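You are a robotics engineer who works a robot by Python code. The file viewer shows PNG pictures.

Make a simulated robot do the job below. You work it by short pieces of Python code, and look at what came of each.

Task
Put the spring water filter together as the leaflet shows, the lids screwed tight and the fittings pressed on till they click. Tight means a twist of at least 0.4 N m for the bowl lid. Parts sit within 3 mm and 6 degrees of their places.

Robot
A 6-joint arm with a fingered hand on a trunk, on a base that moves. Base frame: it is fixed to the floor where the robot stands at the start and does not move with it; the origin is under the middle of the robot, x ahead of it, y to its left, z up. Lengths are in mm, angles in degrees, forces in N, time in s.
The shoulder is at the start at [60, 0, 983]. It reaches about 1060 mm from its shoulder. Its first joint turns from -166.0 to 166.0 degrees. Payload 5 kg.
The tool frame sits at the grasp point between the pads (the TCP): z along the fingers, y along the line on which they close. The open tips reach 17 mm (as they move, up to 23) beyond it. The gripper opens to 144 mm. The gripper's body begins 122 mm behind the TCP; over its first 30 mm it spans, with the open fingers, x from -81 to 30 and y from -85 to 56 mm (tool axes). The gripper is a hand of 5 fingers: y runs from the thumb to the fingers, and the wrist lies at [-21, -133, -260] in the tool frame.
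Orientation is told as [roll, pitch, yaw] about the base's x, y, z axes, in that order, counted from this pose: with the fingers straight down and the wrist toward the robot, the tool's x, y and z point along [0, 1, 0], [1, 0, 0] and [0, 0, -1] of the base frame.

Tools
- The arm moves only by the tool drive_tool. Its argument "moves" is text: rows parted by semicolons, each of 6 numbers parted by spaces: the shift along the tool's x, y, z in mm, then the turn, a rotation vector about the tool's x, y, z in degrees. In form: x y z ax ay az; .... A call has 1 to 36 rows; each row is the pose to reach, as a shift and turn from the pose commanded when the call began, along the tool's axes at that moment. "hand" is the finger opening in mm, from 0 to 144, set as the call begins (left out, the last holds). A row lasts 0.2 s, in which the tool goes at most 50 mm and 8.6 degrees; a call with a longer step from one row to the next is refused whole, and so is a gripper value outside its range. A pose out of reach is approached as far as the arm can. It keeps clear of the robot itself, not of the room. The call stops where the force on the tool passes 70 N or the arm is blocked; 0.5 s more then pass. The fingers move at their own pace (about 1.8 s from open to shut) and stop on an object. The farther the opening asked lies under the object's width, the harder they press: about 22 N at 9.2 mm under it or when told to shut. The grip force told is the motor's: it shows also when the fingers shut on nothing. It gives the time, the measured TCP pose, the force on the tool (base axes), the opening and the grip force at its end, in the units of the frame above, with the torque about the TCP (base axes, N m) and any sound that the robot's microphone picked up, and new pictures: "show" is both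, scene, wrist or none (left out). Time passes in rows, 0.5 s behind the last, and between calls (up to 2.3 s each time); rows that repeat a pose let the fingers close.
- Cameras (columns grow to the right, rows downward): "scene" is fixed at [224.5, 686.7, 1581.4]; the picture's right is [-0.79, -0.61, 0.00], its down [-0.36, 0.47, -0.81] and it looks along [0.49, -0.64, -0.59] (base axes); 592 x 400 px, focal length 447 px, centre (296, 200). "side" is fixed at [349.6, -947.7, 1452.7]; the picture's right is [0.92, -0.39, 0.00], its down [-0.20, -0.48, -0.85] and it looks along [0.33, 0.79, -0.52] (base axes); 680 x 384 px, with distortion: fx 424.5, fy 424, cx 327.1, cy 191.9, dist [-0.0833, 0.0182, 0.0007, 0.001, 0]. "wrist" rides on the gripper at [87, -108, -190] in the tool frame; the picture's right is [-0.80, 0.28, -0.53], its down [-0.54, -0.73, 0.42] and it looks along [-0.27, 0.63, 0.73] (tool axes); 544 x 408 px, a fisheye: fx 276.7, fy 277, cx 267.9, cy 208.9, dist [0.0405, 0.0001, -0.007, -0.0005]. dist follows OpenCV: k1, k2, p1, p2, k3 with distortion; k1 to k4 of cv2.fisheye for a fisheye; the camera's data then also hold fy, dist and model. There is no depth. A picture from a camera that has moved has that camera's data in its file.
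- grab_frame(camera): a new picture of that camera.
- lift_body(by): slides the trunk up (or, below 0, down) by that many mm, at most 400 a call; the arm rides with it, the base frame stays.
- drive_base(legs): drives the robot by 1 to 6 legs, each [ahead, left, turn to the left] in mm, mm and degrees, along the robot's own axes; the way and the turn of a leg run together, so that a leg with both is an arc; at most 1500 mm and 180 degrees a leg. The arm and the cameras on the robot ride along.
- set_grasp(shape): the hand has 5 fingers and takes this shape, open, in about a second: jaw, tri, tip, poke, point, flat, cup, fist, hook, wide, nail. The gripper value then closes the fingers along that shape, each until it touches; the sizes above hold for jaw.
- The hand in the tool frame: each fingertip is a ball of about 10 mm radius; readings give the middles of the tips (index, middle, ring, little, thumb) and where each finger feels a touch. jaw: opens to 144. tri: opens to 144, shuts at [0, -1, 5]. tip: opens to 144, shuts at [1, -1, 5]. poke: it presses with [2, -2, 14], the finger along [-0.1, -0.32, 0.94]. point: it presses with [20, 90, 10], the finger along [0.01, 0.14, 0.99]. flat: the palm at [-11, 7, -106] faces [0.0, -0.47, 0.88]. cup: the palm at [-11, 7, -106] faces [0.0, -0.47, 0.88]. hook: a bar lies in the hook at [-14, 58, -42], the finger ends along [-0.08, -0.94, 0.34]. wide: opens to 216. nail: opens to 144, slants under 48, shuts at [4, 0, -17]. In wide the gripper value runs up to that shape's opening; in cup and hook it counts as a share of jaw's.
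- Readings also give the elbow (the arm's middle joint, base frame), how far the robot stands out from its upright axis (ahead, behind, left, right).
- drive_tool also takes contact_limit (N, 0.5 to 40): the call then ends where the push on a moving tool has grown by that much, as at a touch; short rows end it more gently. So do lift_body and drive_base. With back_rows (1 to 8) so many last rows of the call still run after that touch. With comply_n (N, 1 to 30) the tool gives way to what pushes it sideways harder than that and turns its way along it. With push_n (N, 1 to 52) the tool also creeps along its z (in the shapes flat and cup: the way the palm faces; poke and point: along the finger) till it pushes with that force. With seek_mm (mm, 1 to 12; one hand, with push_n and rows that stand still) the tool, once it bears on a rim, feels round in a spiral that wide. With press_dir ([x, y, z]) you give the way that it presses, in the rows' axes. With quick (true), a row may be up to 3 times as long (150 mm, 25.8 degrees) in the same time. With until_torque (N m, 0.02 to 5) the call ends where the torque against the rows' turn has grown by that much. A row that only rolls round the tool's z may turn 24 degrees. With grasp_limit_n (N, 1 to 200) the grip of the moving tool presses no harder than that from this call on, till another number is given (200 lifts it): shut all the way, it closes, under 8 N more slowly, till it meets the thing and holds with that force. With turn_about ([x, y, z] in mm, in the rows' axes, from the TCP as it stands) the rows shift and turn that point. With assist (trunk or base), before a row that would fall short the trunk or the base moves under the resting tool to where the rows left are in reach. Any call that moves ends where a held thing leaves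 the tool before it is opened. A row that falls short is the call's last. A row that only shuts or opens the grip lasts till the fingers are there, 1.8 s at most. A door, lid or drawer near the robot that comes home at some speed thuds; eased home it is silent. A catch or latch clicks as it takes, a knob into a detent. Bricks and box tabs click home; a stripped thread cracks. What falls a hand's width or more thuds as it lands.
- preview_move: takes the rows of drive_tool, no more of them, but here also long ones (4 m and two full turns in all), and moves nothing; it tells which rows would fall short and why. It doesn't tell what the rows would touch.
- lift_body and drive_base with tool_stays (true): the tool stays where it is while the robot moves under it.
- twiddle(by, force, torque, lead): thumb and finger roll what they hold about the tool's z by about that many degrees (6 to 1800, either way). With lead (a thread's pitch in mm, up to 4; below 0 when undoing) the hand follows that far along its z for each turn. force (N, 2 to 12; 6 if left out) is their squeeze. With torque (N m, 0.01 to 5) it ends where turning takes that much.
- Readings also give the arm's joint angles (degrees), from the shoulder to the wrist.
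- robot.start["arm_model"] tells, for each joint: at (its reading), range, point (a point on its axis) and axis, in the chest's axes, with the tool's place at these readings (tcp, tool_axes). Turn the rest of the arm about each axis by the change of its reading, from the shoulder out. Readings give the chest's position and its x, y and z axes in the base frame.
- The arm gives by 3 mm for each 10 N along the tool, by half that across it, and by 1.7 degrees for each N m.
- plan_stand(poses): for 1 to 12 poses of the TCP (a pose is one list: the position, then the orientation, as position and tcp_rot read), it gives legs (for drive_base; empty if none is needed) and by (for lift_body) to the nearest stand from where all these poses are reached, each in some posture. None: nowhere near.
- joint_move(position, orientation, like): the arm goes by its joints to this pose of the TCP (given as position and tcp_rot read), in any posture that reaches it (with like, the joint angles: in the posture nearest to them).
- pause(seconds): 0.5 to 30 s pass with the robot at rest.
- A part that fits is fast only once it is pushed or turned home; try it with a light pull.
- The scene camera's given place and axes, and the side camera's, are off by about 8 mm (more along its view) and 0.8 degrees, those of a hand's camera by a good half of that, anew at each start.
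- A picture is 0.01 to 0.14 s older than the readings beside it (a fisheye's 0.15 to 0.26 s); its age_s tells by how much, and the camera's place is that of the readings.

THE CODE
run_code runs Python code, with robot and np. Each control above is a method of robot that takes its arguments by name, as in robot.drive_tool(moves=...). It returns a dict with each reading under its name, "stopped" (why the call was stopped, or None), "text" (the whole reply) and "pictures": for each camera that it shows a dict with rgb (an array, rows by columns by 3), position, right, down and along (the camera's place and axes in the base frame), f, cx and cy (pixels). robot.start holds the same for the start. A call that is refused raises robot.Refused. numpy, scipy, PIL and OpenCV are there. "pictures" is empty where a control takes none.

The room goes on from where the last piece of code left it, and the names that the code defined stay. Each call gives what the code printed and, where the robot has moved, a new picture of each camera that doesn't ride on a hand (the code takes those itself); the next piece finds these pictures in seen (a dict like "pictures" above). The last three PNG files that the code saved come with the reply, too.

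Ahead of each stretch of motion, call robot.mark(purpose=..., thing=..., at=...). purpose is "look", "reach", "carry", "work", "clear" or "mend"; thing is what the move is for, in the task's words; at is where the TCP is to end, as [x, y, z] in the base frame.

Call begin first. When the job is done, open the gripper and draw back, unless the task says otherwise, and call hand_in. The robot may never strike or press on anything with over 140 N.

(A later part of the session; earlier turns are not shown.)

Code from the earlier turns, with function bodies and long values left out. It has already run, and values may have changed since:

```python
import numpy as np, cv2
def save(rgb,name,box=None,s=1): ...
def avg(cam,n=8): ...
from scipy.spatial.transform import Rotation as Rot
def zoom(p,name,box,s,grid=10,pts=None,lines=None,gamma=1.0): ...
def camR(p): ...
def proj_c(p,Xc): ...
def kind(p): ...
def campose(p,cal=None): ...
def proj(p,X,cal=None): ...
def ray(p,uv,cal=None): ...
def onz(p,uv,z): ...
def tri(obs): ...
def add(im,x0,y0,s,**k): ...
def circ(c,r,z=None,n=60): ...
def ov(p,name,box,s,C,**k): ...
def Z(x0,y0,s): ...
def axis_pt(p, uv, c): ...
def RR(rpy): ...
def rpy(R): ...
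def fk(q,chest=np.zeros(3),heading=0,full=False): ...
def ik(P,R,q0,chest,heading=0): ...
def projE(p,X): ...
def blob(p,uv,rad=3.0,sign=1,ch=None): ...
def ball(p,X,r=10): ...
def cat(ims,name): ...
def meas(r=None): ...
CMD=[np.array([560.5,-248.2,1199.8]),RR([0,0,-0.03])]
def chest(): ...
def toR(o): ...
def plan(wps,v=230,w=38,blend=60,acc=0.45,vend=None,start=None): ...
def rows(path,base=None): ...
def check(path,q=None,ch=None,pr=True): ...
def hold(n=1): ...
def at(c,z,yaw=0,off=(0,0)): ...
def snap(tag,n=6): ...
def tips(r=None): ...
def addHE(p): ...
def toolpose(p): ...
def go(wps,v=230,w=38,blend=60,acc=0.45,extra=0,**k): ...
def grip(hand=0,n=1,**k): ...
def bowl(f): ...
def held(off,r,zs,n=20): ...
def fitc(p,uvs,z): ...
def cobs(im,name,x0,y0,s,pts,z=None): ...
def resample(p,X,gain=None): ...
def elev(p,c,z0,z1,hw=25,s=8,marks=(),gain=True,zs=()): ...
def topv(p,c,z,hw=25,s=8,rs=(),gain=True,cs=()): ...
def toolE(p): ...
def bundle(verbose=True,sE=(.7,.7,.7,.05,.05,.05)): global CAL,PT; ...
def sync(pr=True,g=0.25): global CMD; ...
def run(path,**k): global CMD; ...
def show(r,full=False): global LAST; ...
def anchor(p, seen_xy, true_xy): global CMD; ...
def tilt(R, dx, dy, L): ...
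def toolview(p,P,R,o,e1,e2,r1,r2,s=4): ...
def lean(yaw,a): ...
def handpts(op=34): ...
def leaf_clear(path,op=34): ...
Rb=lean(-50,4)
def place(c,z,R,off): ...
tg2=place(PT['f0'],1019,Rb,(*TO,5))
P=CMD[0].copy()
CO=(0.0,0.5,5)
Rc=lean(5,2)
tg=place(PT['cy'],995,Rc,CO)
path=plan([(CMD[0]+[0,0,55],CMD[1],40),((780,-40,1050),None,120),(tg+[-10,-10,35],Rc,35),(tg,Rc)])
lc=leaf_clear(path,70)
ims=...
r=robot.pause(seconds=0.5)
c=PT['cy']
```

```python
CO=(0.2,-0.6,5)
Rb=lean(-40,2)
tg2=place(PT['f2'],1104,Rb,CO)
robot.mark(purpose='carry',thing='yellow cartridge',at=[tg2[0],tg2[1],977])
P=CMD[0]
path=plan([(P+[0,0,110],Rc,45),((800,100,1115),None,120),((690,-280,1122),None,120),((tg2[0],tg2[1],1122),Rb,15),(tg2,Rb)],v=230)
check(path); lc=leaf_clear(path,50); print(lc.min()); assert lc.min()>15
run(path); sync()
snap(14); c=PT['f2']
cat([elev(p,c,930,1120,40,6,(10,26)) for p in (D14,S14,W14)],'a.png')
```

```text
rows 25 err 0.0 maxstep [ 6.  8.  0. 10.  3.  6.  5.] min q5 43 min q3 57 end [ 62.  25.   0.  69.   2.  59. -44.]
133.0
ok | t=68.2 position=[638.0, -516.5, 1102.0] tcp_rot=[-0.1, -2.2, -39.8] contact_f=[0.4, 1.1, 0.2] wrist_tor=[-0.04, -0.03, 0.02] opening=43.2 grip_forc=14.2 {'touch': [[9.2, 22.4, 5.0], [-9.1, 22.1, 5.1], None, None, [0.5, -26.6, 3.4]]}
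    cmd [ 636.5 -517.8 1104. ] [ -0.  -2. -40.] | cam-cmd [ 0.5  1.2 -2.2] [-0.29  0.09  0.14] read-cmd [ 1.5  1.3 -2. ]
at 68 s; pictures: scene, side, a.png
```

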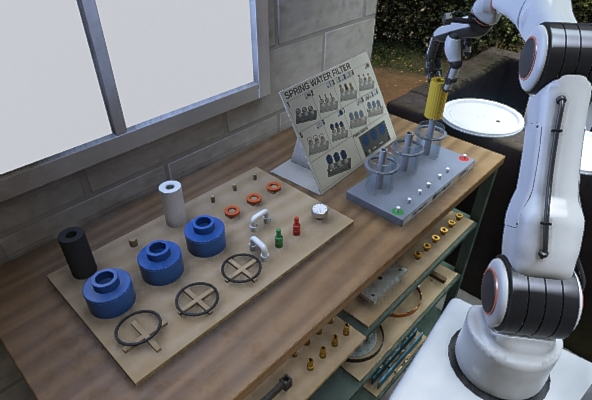

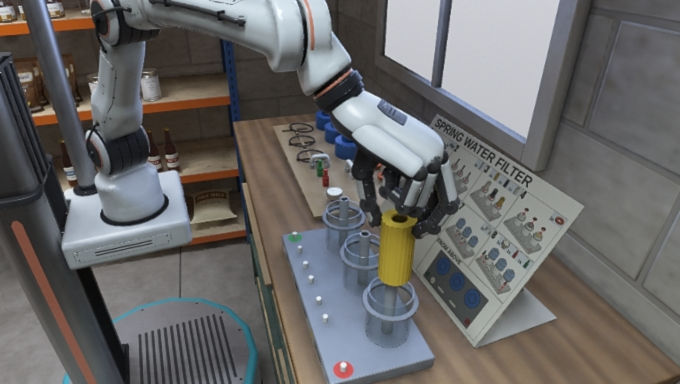

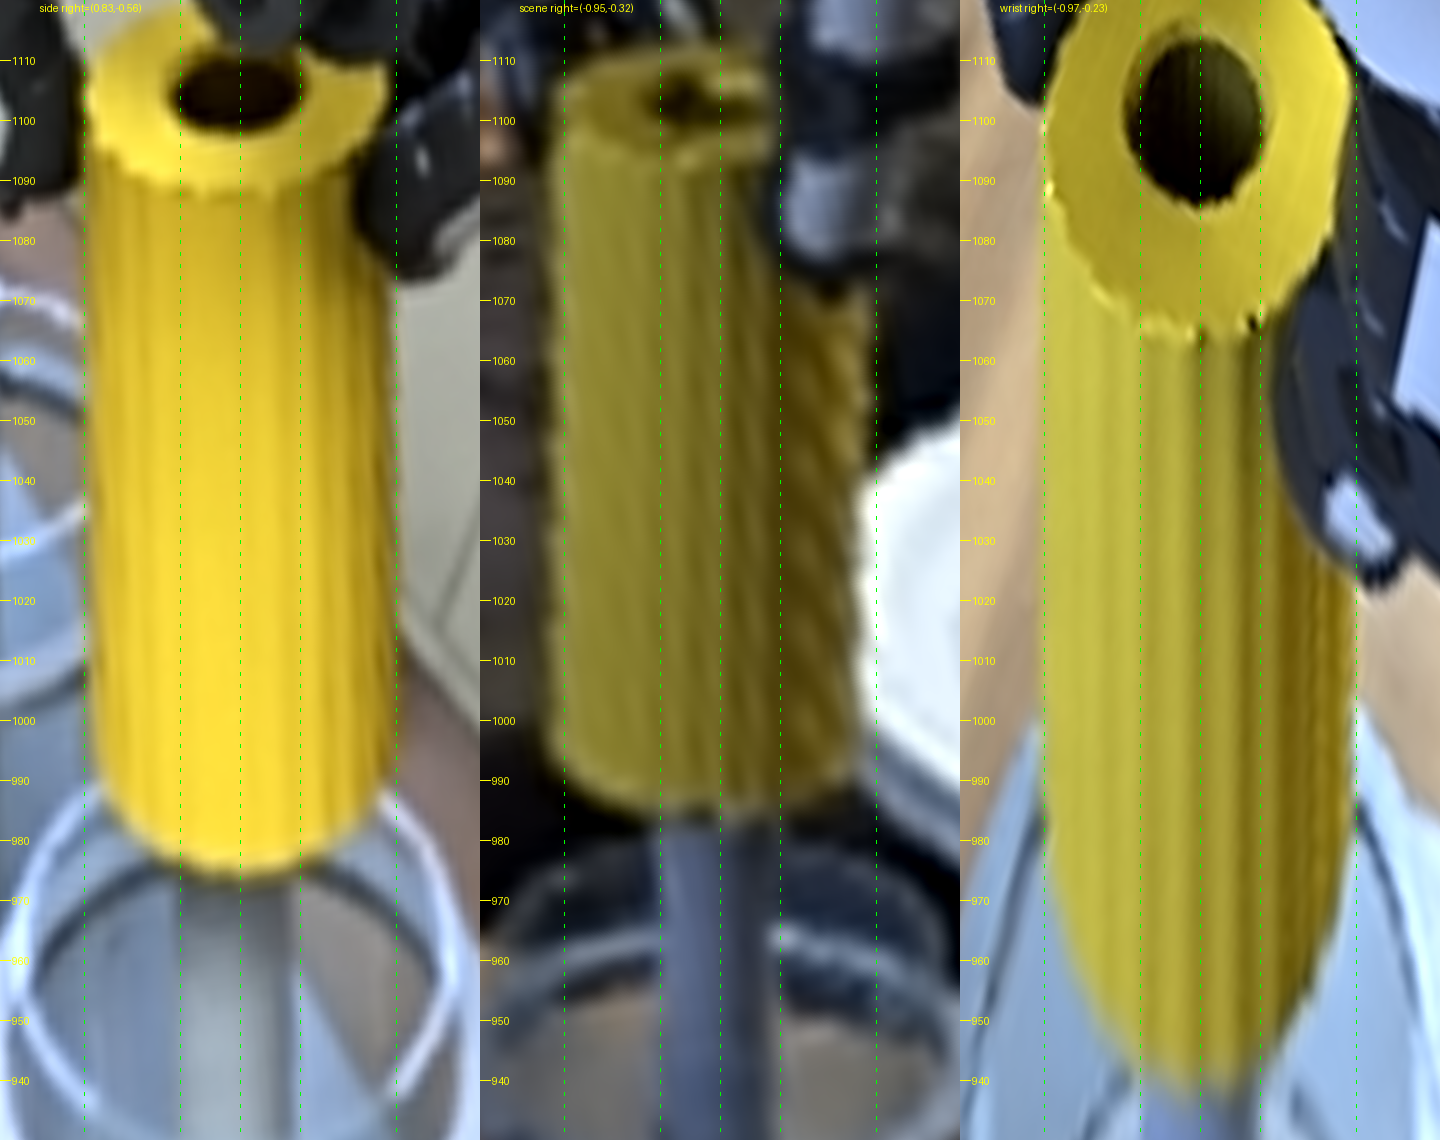

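```python
P=CMD[0].copy(); Rn=CMD[1]
r=go([(P+[-1.2,0.8,-3],Rn,1.5),(P+[-1.2,0.8,-128],Rn)],v=25,w=6,acc=0.2,contact_limit=4)
snap(15)
cat([elev(p,c,850,1010,45,5,(10,26,37)) for p in (D15,S15,W15)],'a.png')
```

```text
STOP stopped in row 27: the force on the tool changed by as much as was asked; the commanded pose now lies on the row's line, as far along as the tool got | t=74.1 position=[635.8, -516.8, 982.6] tcp_rot=[-0.2, -2.0, -39.8] contact_f=[1.1, 0.2, 0.8] wrist_tor=[0.01, 0.06, 0.0] opening=42.6 grip_forc=14.6 {'touch': [[9.5, 22.3, 4.6], [-9.1, 21.3, 6.6], None, None, [1.1, -27.8, 6.6]], 'stopped in row 27': "the force on the tool changed by as much as was asked; the commanded pose now lies on the row's line, as far along as the tool got"}
t: 74.1
position: [635.8, -516.8, 982.6]
tcp_rot: [-0.2, -2.0, -39.8]
contact_force: [1.1, 0.2, 0.8]
wrist_torque: [0.01, 0.06, 0.0]
opening: 42.6
grip_force: 14.6
shape: tri
fingertips: [[11.8, 29.6, 4.7], [-14.0, 28.2, 6.0], [-36.0, -5.9, -93.2], [-53.6, -8.1, -99.9], [0.0, -35.5, 3.4]]
touch: [[9.5, 22.3, 4.6], [-9.1, 21.3, 6.6], -, -, [1.1, -27.8, 6.6]]
joint angles: [61.3, 26.6, 0.0, 83.2, 12.6, 41.0, -47.0]
elbow: [323.6, -87.7, 1345.7]
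joints allow a turn about the tool's z of: [120.0, -70.0]
trunk travel left (down, up): [-452.0, 138.0]
robot x, y, heading: [168.9, 85.8, 0.1]
stands out: [535.0, 319.0, 319.0, 683.0]
chest position: [170.9, 78.7, 1042.1]
chest axes: [[1.0, 0.0, -0.0005], [0.0, 1.0, 0.0012], [0.0005, -0.0012, 1.0]]
stopped in row 27: the force on the tool changed by as much as was asked; the commanded pose now lies on the row's line, as far along as the tool got
    cmd [ 635.8 -516.8  982.6] [ -0.2  -2.  -39.8] | cam-cmd [ 1.3 -0.5 -0.2] [-0.02  0.05 -0.04] read-cmd [0. 0. 0.]
at 74 s; pictures: scene, side, a.png
```

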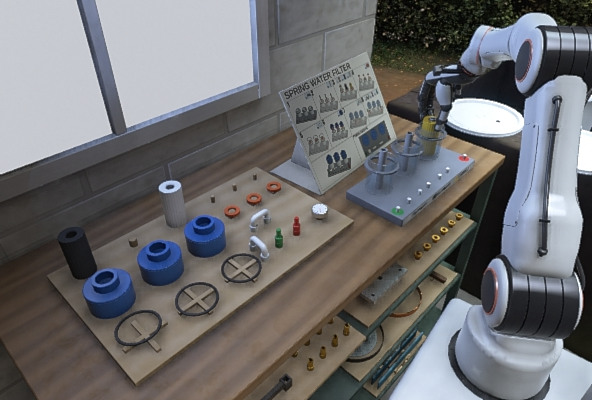

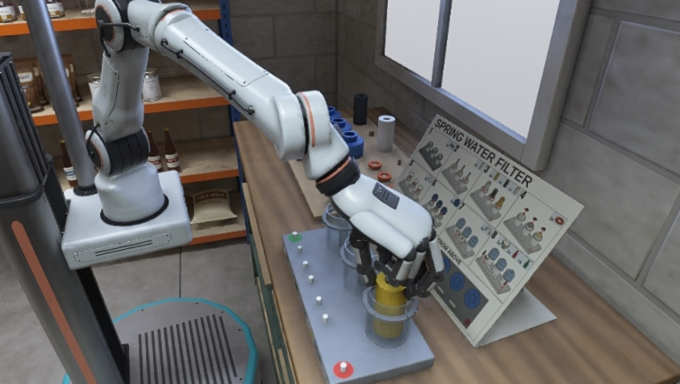

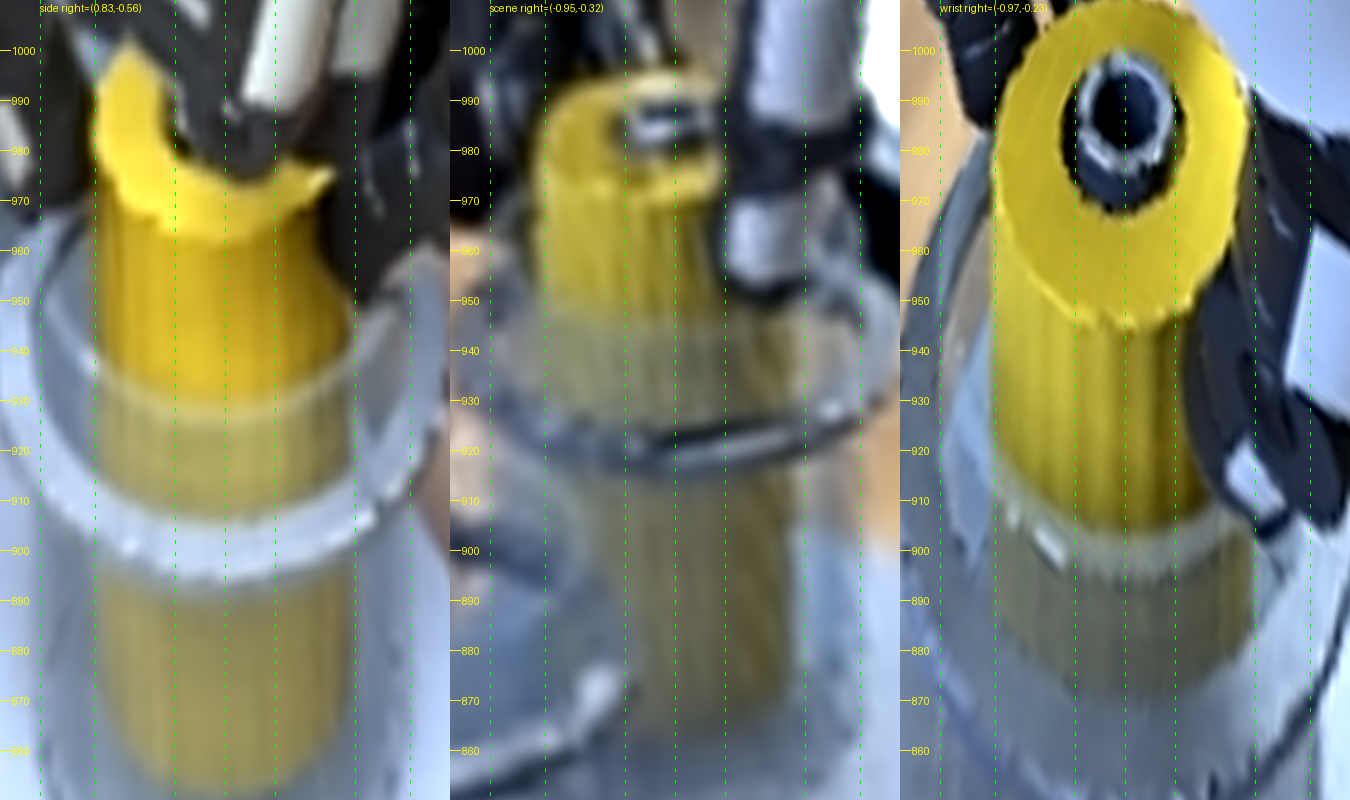

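```python
robot.mark(purpose='clear',thing='yellow cartridge',at=[CMD[0][0],CMD[0][1],1035])
grip(64)
Rc=lean(15,2)
tg=place(PT['ck'],995,Rc,CO)
robot.mark(purpose='reach',thing='black cartridge',at=[tg[0],tg[1],962])
path=plan([(CMD[0]+[0,0,60],CMD[1],40),((760,-60,1050),None,120),(tg+[-25,-20,25],Rc,35),(tg,Rc)])
check(path); lc=leaf_clear(path,70); print(lc.min()); assert lc.min()>15
r=run(path,hand=68); sync()
snap(16); c=PT['ck']
cat([topv(W16,c,c[2],35,10,(11,13,26)),elev(D16,PT['f2'],850,1010,45,5,(10,26,37)),elev(S16,PT['f2'],850,1010,45,5,(10,26,37))],'b.png')
```

```text
ok | t=75.8 position=[637.0, -517.6, 983.1] tcp_rot=[-0.2, -2.1, -39.7] contact_f=[-0.3, 0.0, -0.4] wrist_tor=[0.0, 0.0, -0.02] opening=64.2 grip_forc=0.1 {'mean force': [0.02, -0.19, 0.15]}
    tips [[12.6, 42.3, 5.2], [-12.3, 41.7, 5.0], [-36.2, -9.8, -79.9], [-51.9, -10.8, -89.7], [0.2, -43.0, 3.6]]
rows 26 err 0.0 maxstep [ 5.  8.  0. 11.  3.  4.  5.] min q5 37 min q3 42 end [-21.  51.   0.  42. -20.  56.  -7.]
83.0
ok | t=82.0 position=[1028.5, 393.4, 999.6] tcp_rot=[-0.1, -2.3, 15.1] contact_f=[0.1, 0.2, 0.5] wrist_tor=[0.02, 0.01, -0.01] opening=67.7 grip_forc=0.1 {}
    cmd [1027.   394.5  995. ] [ 0. -2. 15.] | cam-cmd [ 1.2 -1.7  5.1] [ 0.01 -0.3   0.04] read-cmd [ 1.5 -1.1  4.6]
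at 82 s; pictures: scene, side, b.png
```

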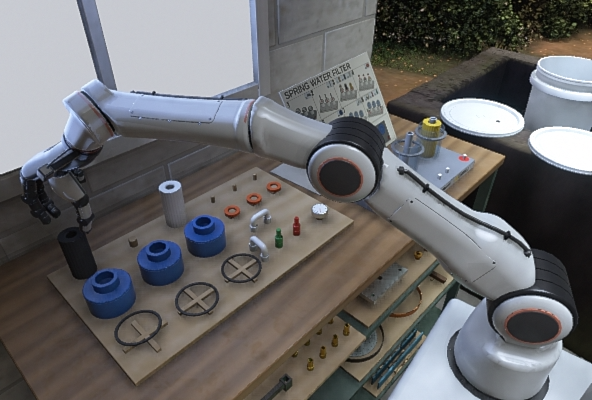

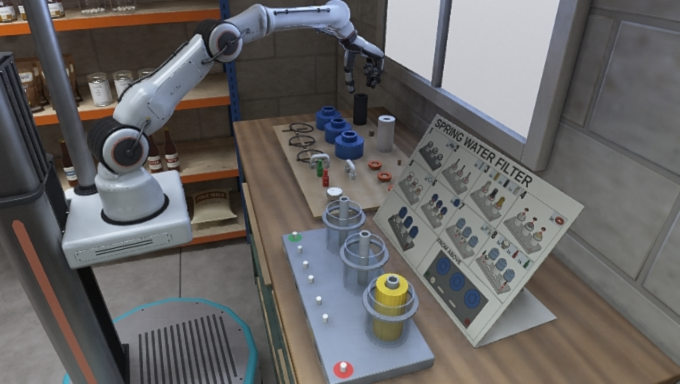

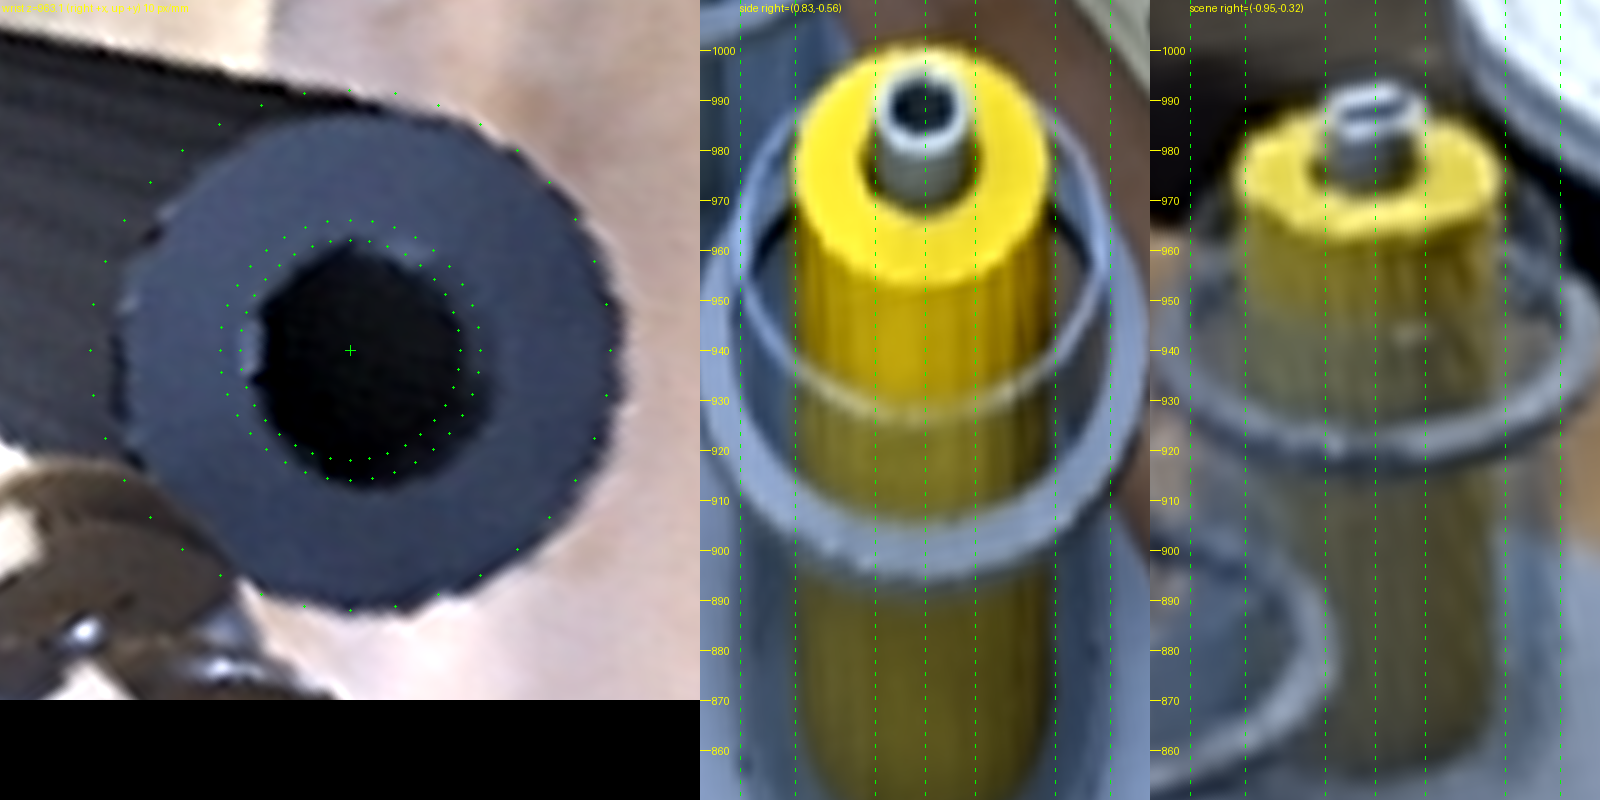

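```python
def run(path,**k):
    global CMD
    out=None
    for a in range(0,len(path),36):
        seg=path[a:a+36]; start=(CMD[0].copy(),CMD[1].copy())
        r=robot.drive_tool(moves=rows(seg),**k); show(r); out=r
        if any(x in k for x in ('push_n','comply_n','seek_mm')): CMD=list(meas(r))
        elif r['stopped']:
            P,R=meas(r); L=[start]+list(seg); best=None
            for (p0,r0),(p1,r1) in zip(L[:-1],L[1:]):
                dv=Rot.from_matrix(r1@r0.T).as_rotvec()
                for t in np.linspace(0,1,21):
                    p=p0+t*(p1-p0); rr=Rot.from_rotvec(t*dv).as_matrix()@r0
                    e=np.linalg.norm(p-P)**2+(200*Rot.from_matrix(rr@R.T).magnitude())**2
                    if best is None or e<best[0]: best=(e,p,rr)
            CMD=[best[1],best[2]] if best[0]<36 else [P,R]
        else: CMD=[seg[-1][0].copy(),seg[-1][1].copy()]
        if r['stopped']: break
    return out
def anchor(p,seen_xy,true_xy):
    global CMD
    P,R=toolpose(p); d=np.array(true_xy[:2])-np.array(seen_xy[:2]); zm=(P[2]+meas(p['read'])[0][2])/2
    z=zm if abs(zm-CMD[0][2])>2 else (zm+CMD[0][2])/2
    new=np.array([P[0]+d[0],P[1]+d[1],z]); print('    anchor',new.round(1),'was',CMD[0].round(1))
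    CMD=[new,Rot.from_rotvec(0.4*Rot.from_matrix(R@CMD[1].T).as_rotvec()).as_matrix()@CMD[1]]
def grip(hand=0,n=None,**k):
    n=n or (3 if hand==0 else 1)
    r=run(hold(n),hand=hand,**k); print('    tips',r['fingertips']); return r
anchor(W16,PT['ck'][:2]+[2.4,-1.2],PT['ck'])
go([(tg-[0,0,33],Rc)],v=100,hand=64)
r=grip(0,grasp_limit_n=14)
assert r['opening']>35 and sum(t is not None for t in r['touch'])==3
tg2=place(PT['f1'],1105,Rb,CO)
robot.mark(purpose='carry',thing='black cartridge',at=[tg2[0],tg2[1],983])
P=CMD[0]
path=plan([(P+[0,0,40],Rc,15),(P+[-12,-5,100],Rc,40),((820,200,1110),None,120),((690,-240,1122),None,100),((tg2[0],tg2[1],1122),Rb,15),(tg2,Rb)],v=230)
check(path); lc=leaf_clear(path,50); print(lc.min()); assert lc.min()>15
print([ (p.round(0).tolist()) for p,_ in path[:8]])
print(robot.preview_move(moves=rows(path))['text'])
```

```text
anchor [1025.8  394.   999.8] was [1027.3  394.2  996.2]
ok | t=84.0 position=[1030.3, 394.5, 961.4] tcp_rot=[0.0, -2.3, 15.1] contact_f=[-0.7, -0.4, -0.4] wrist_tor=[-0.01, -0.01, 0.0] opening=64.0 grip_forc=0.1 {}
    cmd [1027.   394.5  962. ] [ 0. -2. 15.] | cam-cmd [ 1.9 -0.5 -0.3] [-0.   -0.31 -0.02] read-cmd [ 3.3  0.  -0.6]
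ok | t=85.7 position=[1030.2, 394.5, 961.1] tcp_rot=[0.0, -2.3, 15.1] contact_f=[-0.4, -0.5, -0.1] wrist_tor=[0.02, -0.01, 0.01] opening=44.1 grip_forc=13.8 {'mean force': [-0.09, -0.08, 0.08], 'touch': [[9.3, 24.7, 5.7], [-8.1, 22.2, 5.0], None, None, [-1.0, -25.4, 4.4]]}
    tips [[11.7, 32.6, 5.8], [-11.9, 29.2, 5.2], [-35.6, -10.4, -82.0], [-51.3, -10.8, -90.6], [-0.4, -35.3, 2.9]]
rows 24 err 0.0 maxstep [ 6. 10.  0. 13.  3.  5.  4.] min q5 49 min q3 39 end [ 54.   8.   0.  92.  -1.  50. -33.]
143.0
[[1028.0, 394.0, 972.0], [1027.0, 394.0, 1002.0], [1017.0, 389.0, 1046.0], [989.0, 363.0, 1068.0], [957.0, 332.0, 1076.0], [924.0, 301.0, 1084.0], [892.0, 269.0, 1092.0], [863.0, 235.0, 1099.0]]
every row is in reach
fingertips at the last pose, as now bent (base frame): [[684.0, -405.0, 1098.0], [666.0, -421.0, 1099.0], [619.0, -413.0, 1184.0], [608.0, -423.0, 1193.0], [625.0, -371.0, 1098.0]]
at 86 s; pictures: scene, side
```

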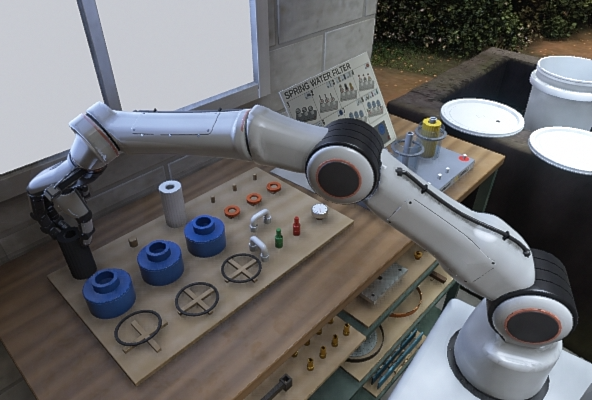

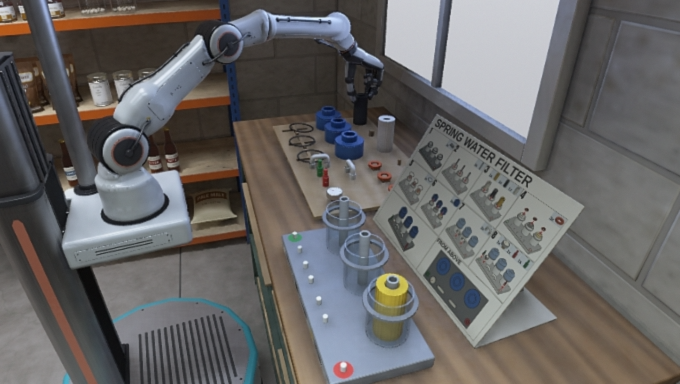

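```python
run(path); sync()
snap(17); c=PT['f1']
cat([elev(p,c,930,1120,40,6,(10,26)) for p in (D17,S17,W17)],'a.png')
```

```text
ok | t=91.7 position=[652.2, -393.6, 1103.8] tcp_rot=[0.1, -1.8, -40.0] contact_f=[0.5, 0.2, -1.0] wrist_tor=[-0.03, -0.01, 0.0] opening=42.0 grip_forc=14.1 {'touch': [[10.1, 23.9, 4.6], [-7.8, 20.6, 5.6], None, None, [0.1, -26.9, 4.6]]}
    cmd [ 650.3 -393.3 1105. ] [ -0.  -2. -40.] | cam-cmd [ 0.7 -0.1 -1.1] [ 0.22  0.21 -0.11] read-cmd [ 1.9 -0.3 -1.2]
at 92 s; pictures: scene, side, a.png
```

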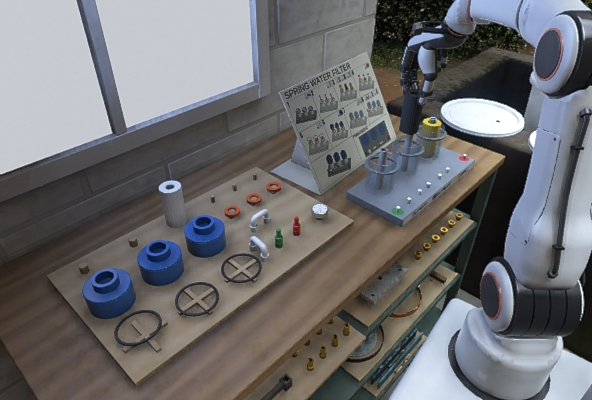

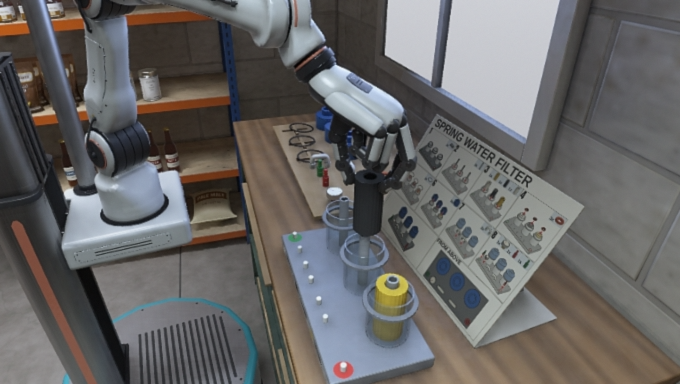

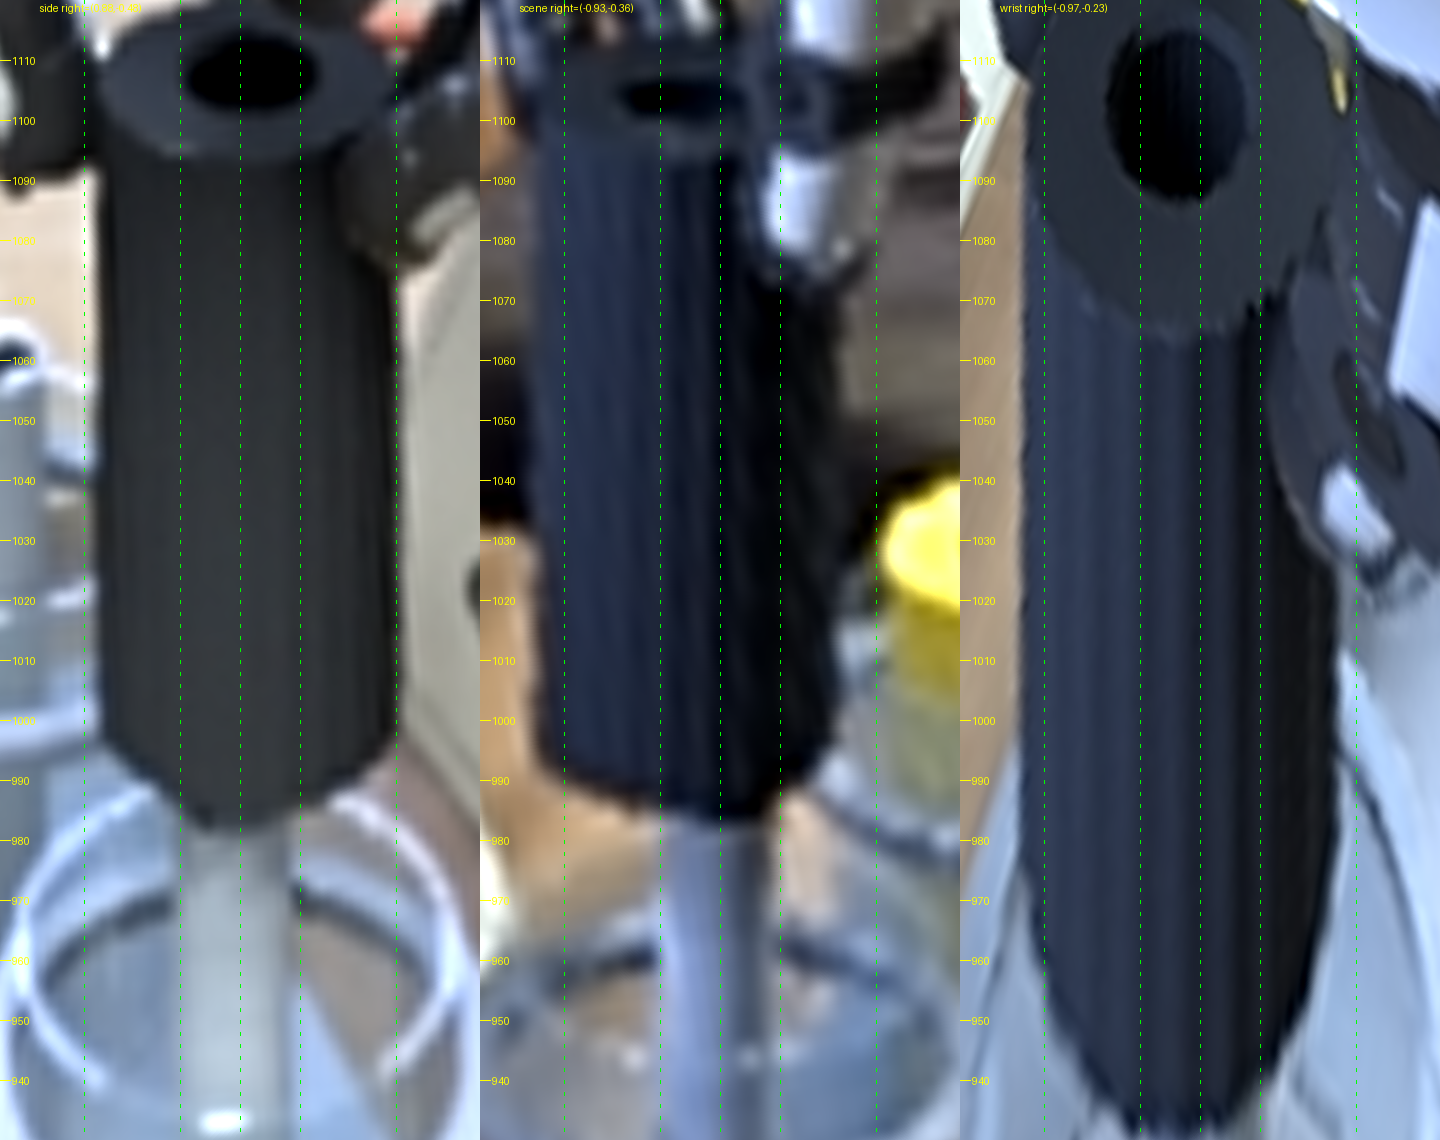

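```python
P=CMD[0].copy(); Rn=CMD[1]
r=go([(P+[-3.9,-1.5,-2],Rn,2),(P+[-3.9,-1.5,-120],Rn)],v=25,w=6,acc=0.2,contact_limit=4)
assert CMD[0][2]<990
robot.mark(purpose='clear',thing='black cartridge',at=[CMD[0][0],CMD[0][1],1035])
grip(64)
Rc=lean(-5,2)
tg=place(PT['cw'],995,Rc,CO)
robot.mark(purpose='reach',thing='white cartridge',at=[tg[0],tg[1],962])
path=plan([(CMD[0]+[0,0,60],CMD[1],40),((760,-60,1050),None,120),(tg+[-20,-15,25],Rc,35),(tg,Rc)])
check(path); lc=leaf_clear(path,70); print(lc.min()); assert lc.min()>15
r=run(path,hand=68); sync()
snap(18); c=PT['cw']
cat([topv(W18,c,c[2],35,10,(11,13,26)),elev(D18,PT['f1'],850,1010,45,5,(10,26,37)),elev(S18,PT['f1'],850,1010,45,5,(10,26,37))],'b.png')
```

```text
STOP stopped in row 5: the force on the tool changed by as much as was asked; the commanded pose now lies on the row's line, as far along as the tool got | t=93.2 position=[646.8, -396.0, 1093.2] tcp_rot=[0.1, -1.8, -40.0] contact_f=[0.2, -0.8, -1.2] wrist_tor=[-0.04, -0.01, 0.02] opening=42.5 grip_forc=14.0 {'touch': [[8.9, 24.0, 5.2], [-7.6, 21.0, 4.3], None, None, [-1.8, -27.3, 4.4]], 'stopped in row 5': "the force on the tool changed by as much as was asked; the commanded pose now lies on the row's line, as far along as the tool got"}
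    cmd [ 646.7 -394.8 1093.3] [  0.01  -1.9  -40.04] | cam-cmd [ 1.5 -0.7  0.4] [0.08 0.07 0.03] read-cmd [ 0.1 -1.2 -0.1]
Traceback (most recent call last):
  File "code38", line 4, in <module>
    assert CMD[0][2]<990
           ^^^^^^^^^^^^^
AssertionError
at 93 s; pictures: scene, side
```

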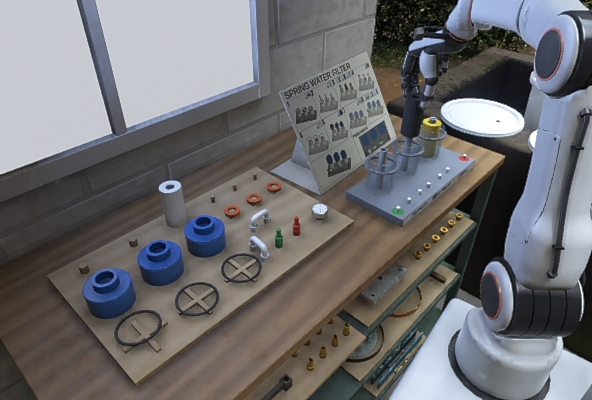

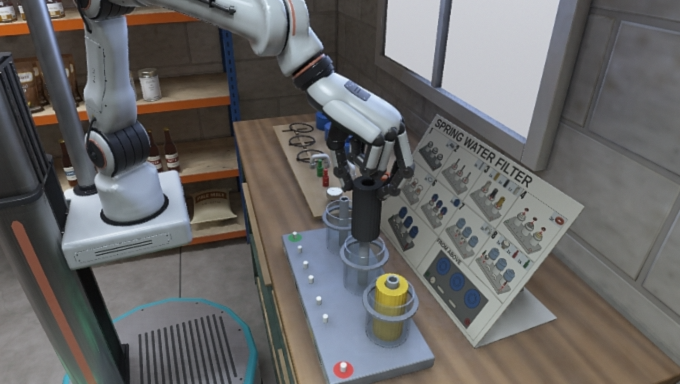

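```python
snap(18); c=PT['f1']
cat([elev(p,c,930,1120,40,6,(10,26)) for p in (D18,S18,W18)],'a.png')
```

```text
at 93 s; pictures: a.png
```

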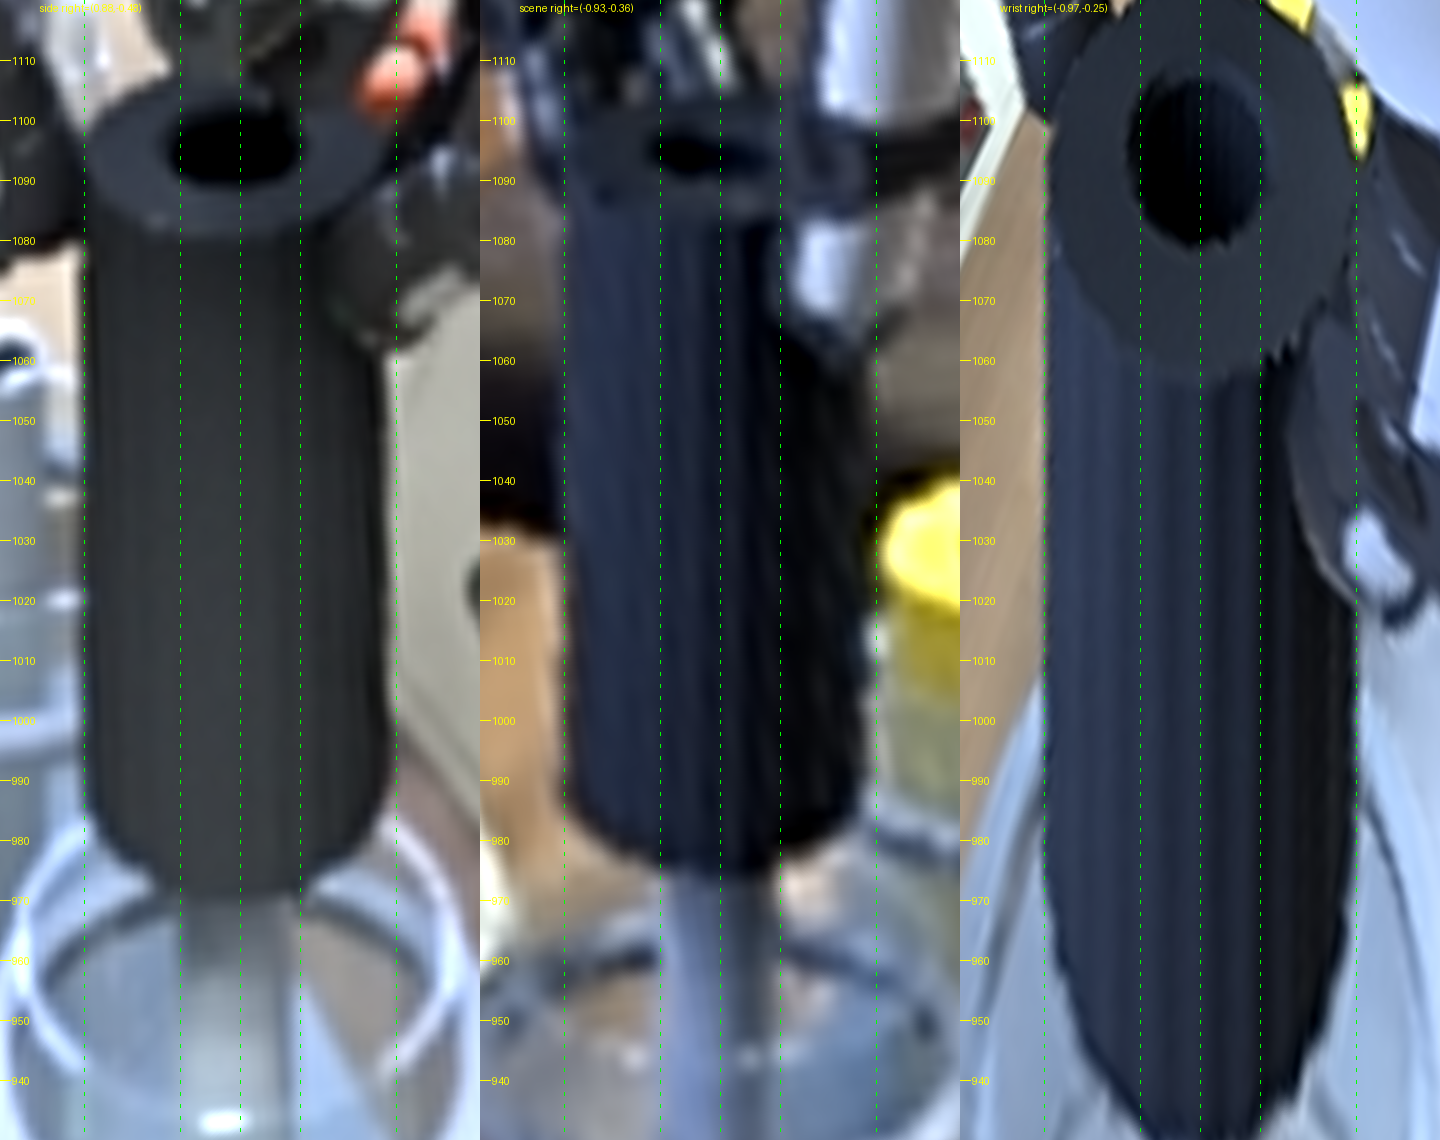

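```python
P=CMD[0].copy(); Rn=CMD[1]
r=go([((P[0],P[1],984),Rn)],v=25,w=6,acc=0.2,contact_limit=5)
assert CMD[0][2]<990
robot.mark(purpose='clear',thing='black cartridge',at=[CMD[0][0],CMD[0][1],1035])
grip(64)
Rc=lean(-5,2)
tg=place(PT['cw'],995,Rc,CO)
robot.mark(purpose='reach',thing='white cartridge',at=[tg[0],tg[1],962])
path=plan([(CMD[0]+[0,0,60],CMD[1],40),((760,-60,1050),None,120),(tg+[-20,-15,25],Rc,35),(tg,Rc)])
check(path); lc=leaf_clear(path,70); print(lc.min()); assert lc.min()>15
r=run(path,hand=68); sync()
snap(18); c=PT['cw']
cat([topv(W18,c,c[2],35,10,(11,13,26)),elev(D18,PT['f1'],850,1010,45,5,(10,26,37)),elev(S18,PT['f1'],850,1010,45,5,(10,26,37))],'b.png')
```

```text
ok | t=98.3 position=[647.5, -394.7, 984.0] tcp_rot=[0.1, -1.8, -40.0] contact_f=[-0.4, 0.0, -1.3] wrist_tor=[-0.02, -0.02, 0.01] opening=41.4 grip_forc=13.9 {'touch': [[9.3, 24.2, 4.9], [-8.7, 20.7, 4.8], None, None, [-0.5, -27.5, 4.8]]}
    cmd [ 646.9 -395.1  984. ] [  0.02  -1.87 -40.03] | cam-cmd [1.1 1.  1.3] [0.09 0.08 0.02] read-cmd [0.6 0.4 0. ]
ok | t=100.0 position=[647.4, -394.7, 984.1] tcp_rot=[0.1, -1.8, -40.0] contact_f=[-0.7, 1.0, -0.3] wrist_tor=[0.01, 0.0, -0.03] opening=63.4 grip_forc=0.0 {'mean force': [-0.08, -0.08, -0.24]}
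    tips [[12.8, 41.1, 6.7], [-11.8, 42.0, 6.2], [-35.6, -10.7, -79.3], [-52.2, -9.5, -90.0], [-1.0, -43.7, 4.3]]
rows 19 err 0.0 maxstep [5. 6. 0. 7. 3. 4. 5.] min q5 32 min q3 72 end [ -6.  33.   0.  72. -23.  43.   7.]
85.0
ok | t=105.0 position=[1001.5, 159.1, 997.1] tcp_rot=[-0.1, -2.2, -5.0] contact_f=[0.4, 0.1, -0.5] wrist_tor=[-0.02, 0.0, -0.04] opening=66.2 grip_forc=0.0 {}
    cmd [1000.9  157.4  995. ] [ 0. -2. -5.] | cam-cmd [-0.  -0.1  1.1] [-0.11 -0.06 -0.01] read-cmd [0.6 1.7 2.1]
at 105 s; pictures: scene, side, b.png
```

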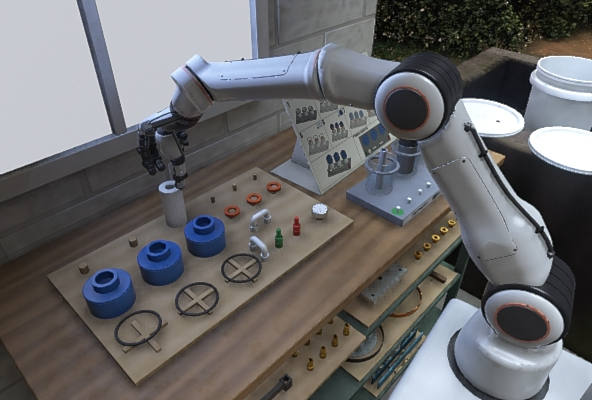

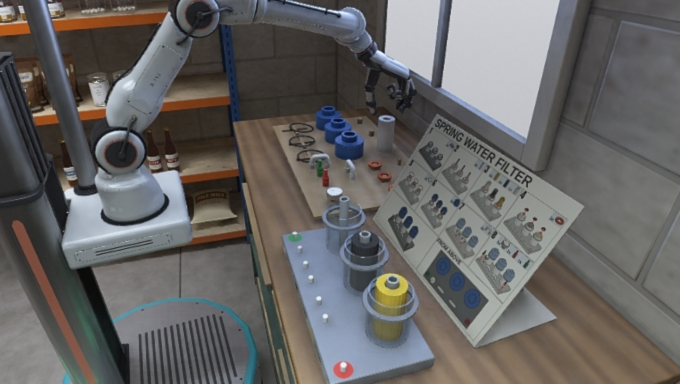

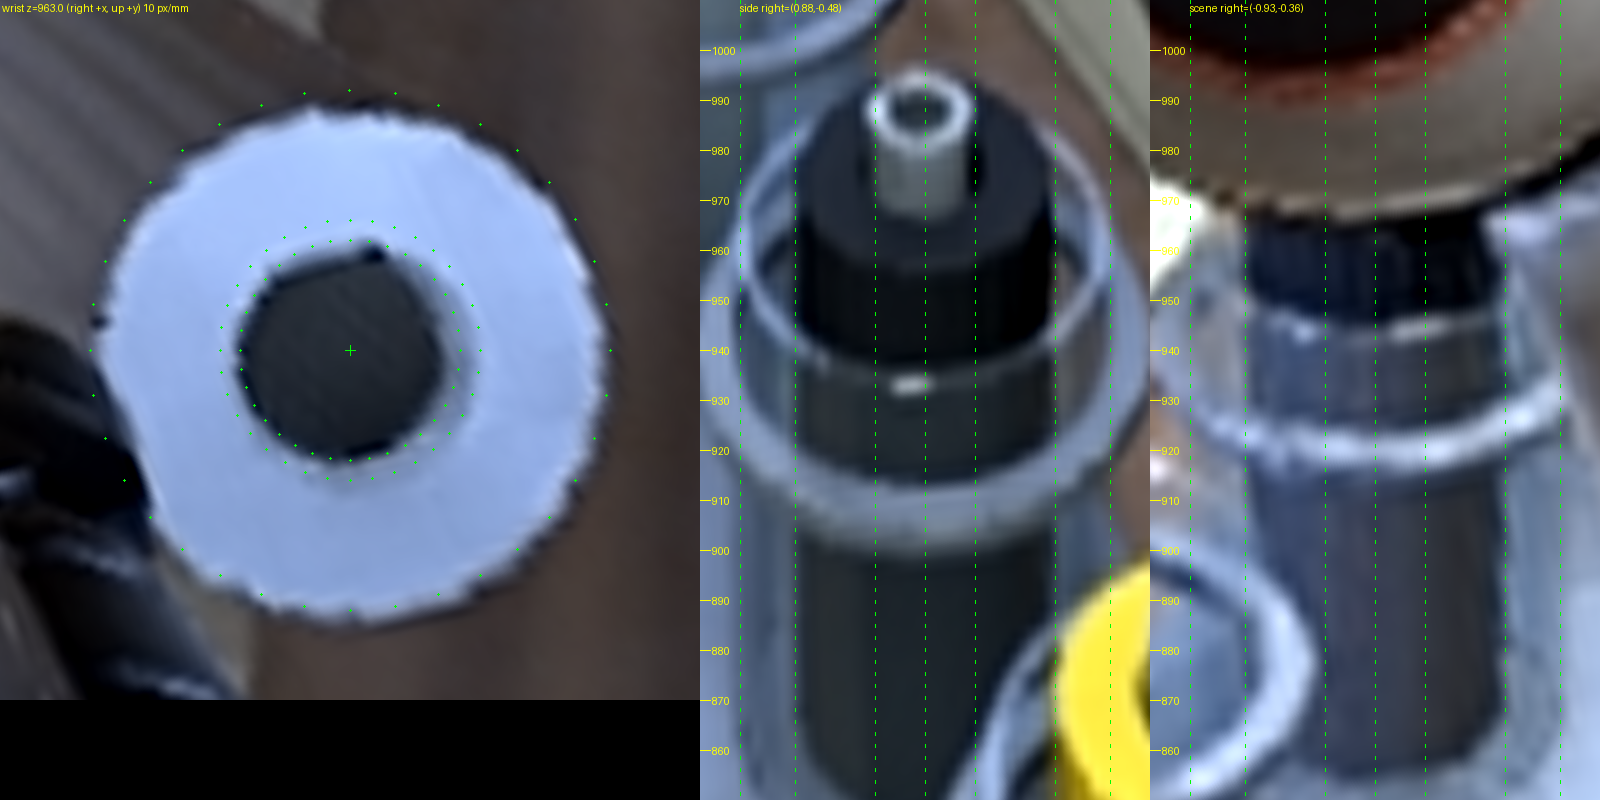

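```python
anchor(W18,PT['cw'][:2]+[0.2,-1.5],PT['cw'])
go([(tg-[0,0,33],Rc)],v=100,hand=64)
r=grip(0,grasp_limit_n=14)
assert r['opening']>35 and sum(t is not None for t in r['touch'])==3
Rb=lean(-30,2)
tg2=place(PT['f0'],1108,Rb,CO)
robot.mark(purpose='carry',thing='white cartridge',at=[tg2[0],tg2[1],984])
P=CMD[0]
path=plan([(P+[0,0,105],Rc,45),((780,-20,1115),None,120),((tg2[0],tg2[1],1122),Rb,15),(tg2,Rb)],v=230)
check(path); lc=leaf_clear(path,50); print(lc.min()); assert lc.min()>15
run(path); sync()
snap(19); c=PT['f0']
cat([elev(p,c,930,1120,40,6,(10,26)) for p in (D19,S19,W19)],'a.png')
```

```text
anchor [1000.7  158.8  996. ] was [1001.   157.6  995.4]
ok | t=106.3 position=[1001.9, 155.2, 963.2] tcp_rot=[0.0, -2.0, -5.0] contact_f=[-0.4, 0.8, -0.6] wrist_tor=[-0.02, 0.02, 0.02] opening=63.8 grip_forc=0.1 {}
    cmd [1000.9  157.4  962. ] [ 0. -2. -5.] | cam-cmd [ 0.6 -1.5 -0.4] [-0.21  0.02  0.03] read-cmd [ 1.  -2.2  1.2]
ok | t=108.0 position=[1002.0, 155.3, 963.1] tcp_rot=[-0.1, -2.2, -4.9] contact_f=[0.0, 0.8, 0.8] wrist_tor=[0.03, 0.01, 0.01] opening=43.5 grip_forc=14.2 {'mean force': [0.08, -0.11, -0.15], 'touch': [[10.4, 24.3, 5.4], [-10.0, 23.5, 5.3], None, None, [1.7, -25.0, 4.8]]}
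    tips [[12.9, 32.4, 6.2], [-11.8, 30.1, 4.9], [-34.5, -10.1, -86.8], [-50.4, -10.0, -95.7], [0.0, -33.2, 4.7]]
rows 17 err 0.0 maxstep [6. 6. 0. 8. 3. 6. 5.] min q5 38 min q3 68 end [ 45.  -5.   0. 105.   1.  49. -35.]
130.0
ok | t=112.5 position=[663.2, -270.6, 1104.6] tcp_rot=[0.1, -2.1, -29.9] contact_f=[0.1, 0.0, -1.2] wrist_tor=[-0.03, -0.02, 0.01] opening=43.5 grip_forc=14.1 {'touch': [[11.2, 24.1, 5.0], [-10.1, 23.2, 5.2], None, None, [1.9, -25.0, 5.1]]}
    cmd [ 663.8 -268.6 1108. ] [  0.  -2. -30.] | cam-cmd [-0.1 -3.  -2.8] [-0.05 -0.11  0.1 ] read-cmd [-0.6 -2.  -3.4]
at 113 s; pictures: scene, side, a.png
```

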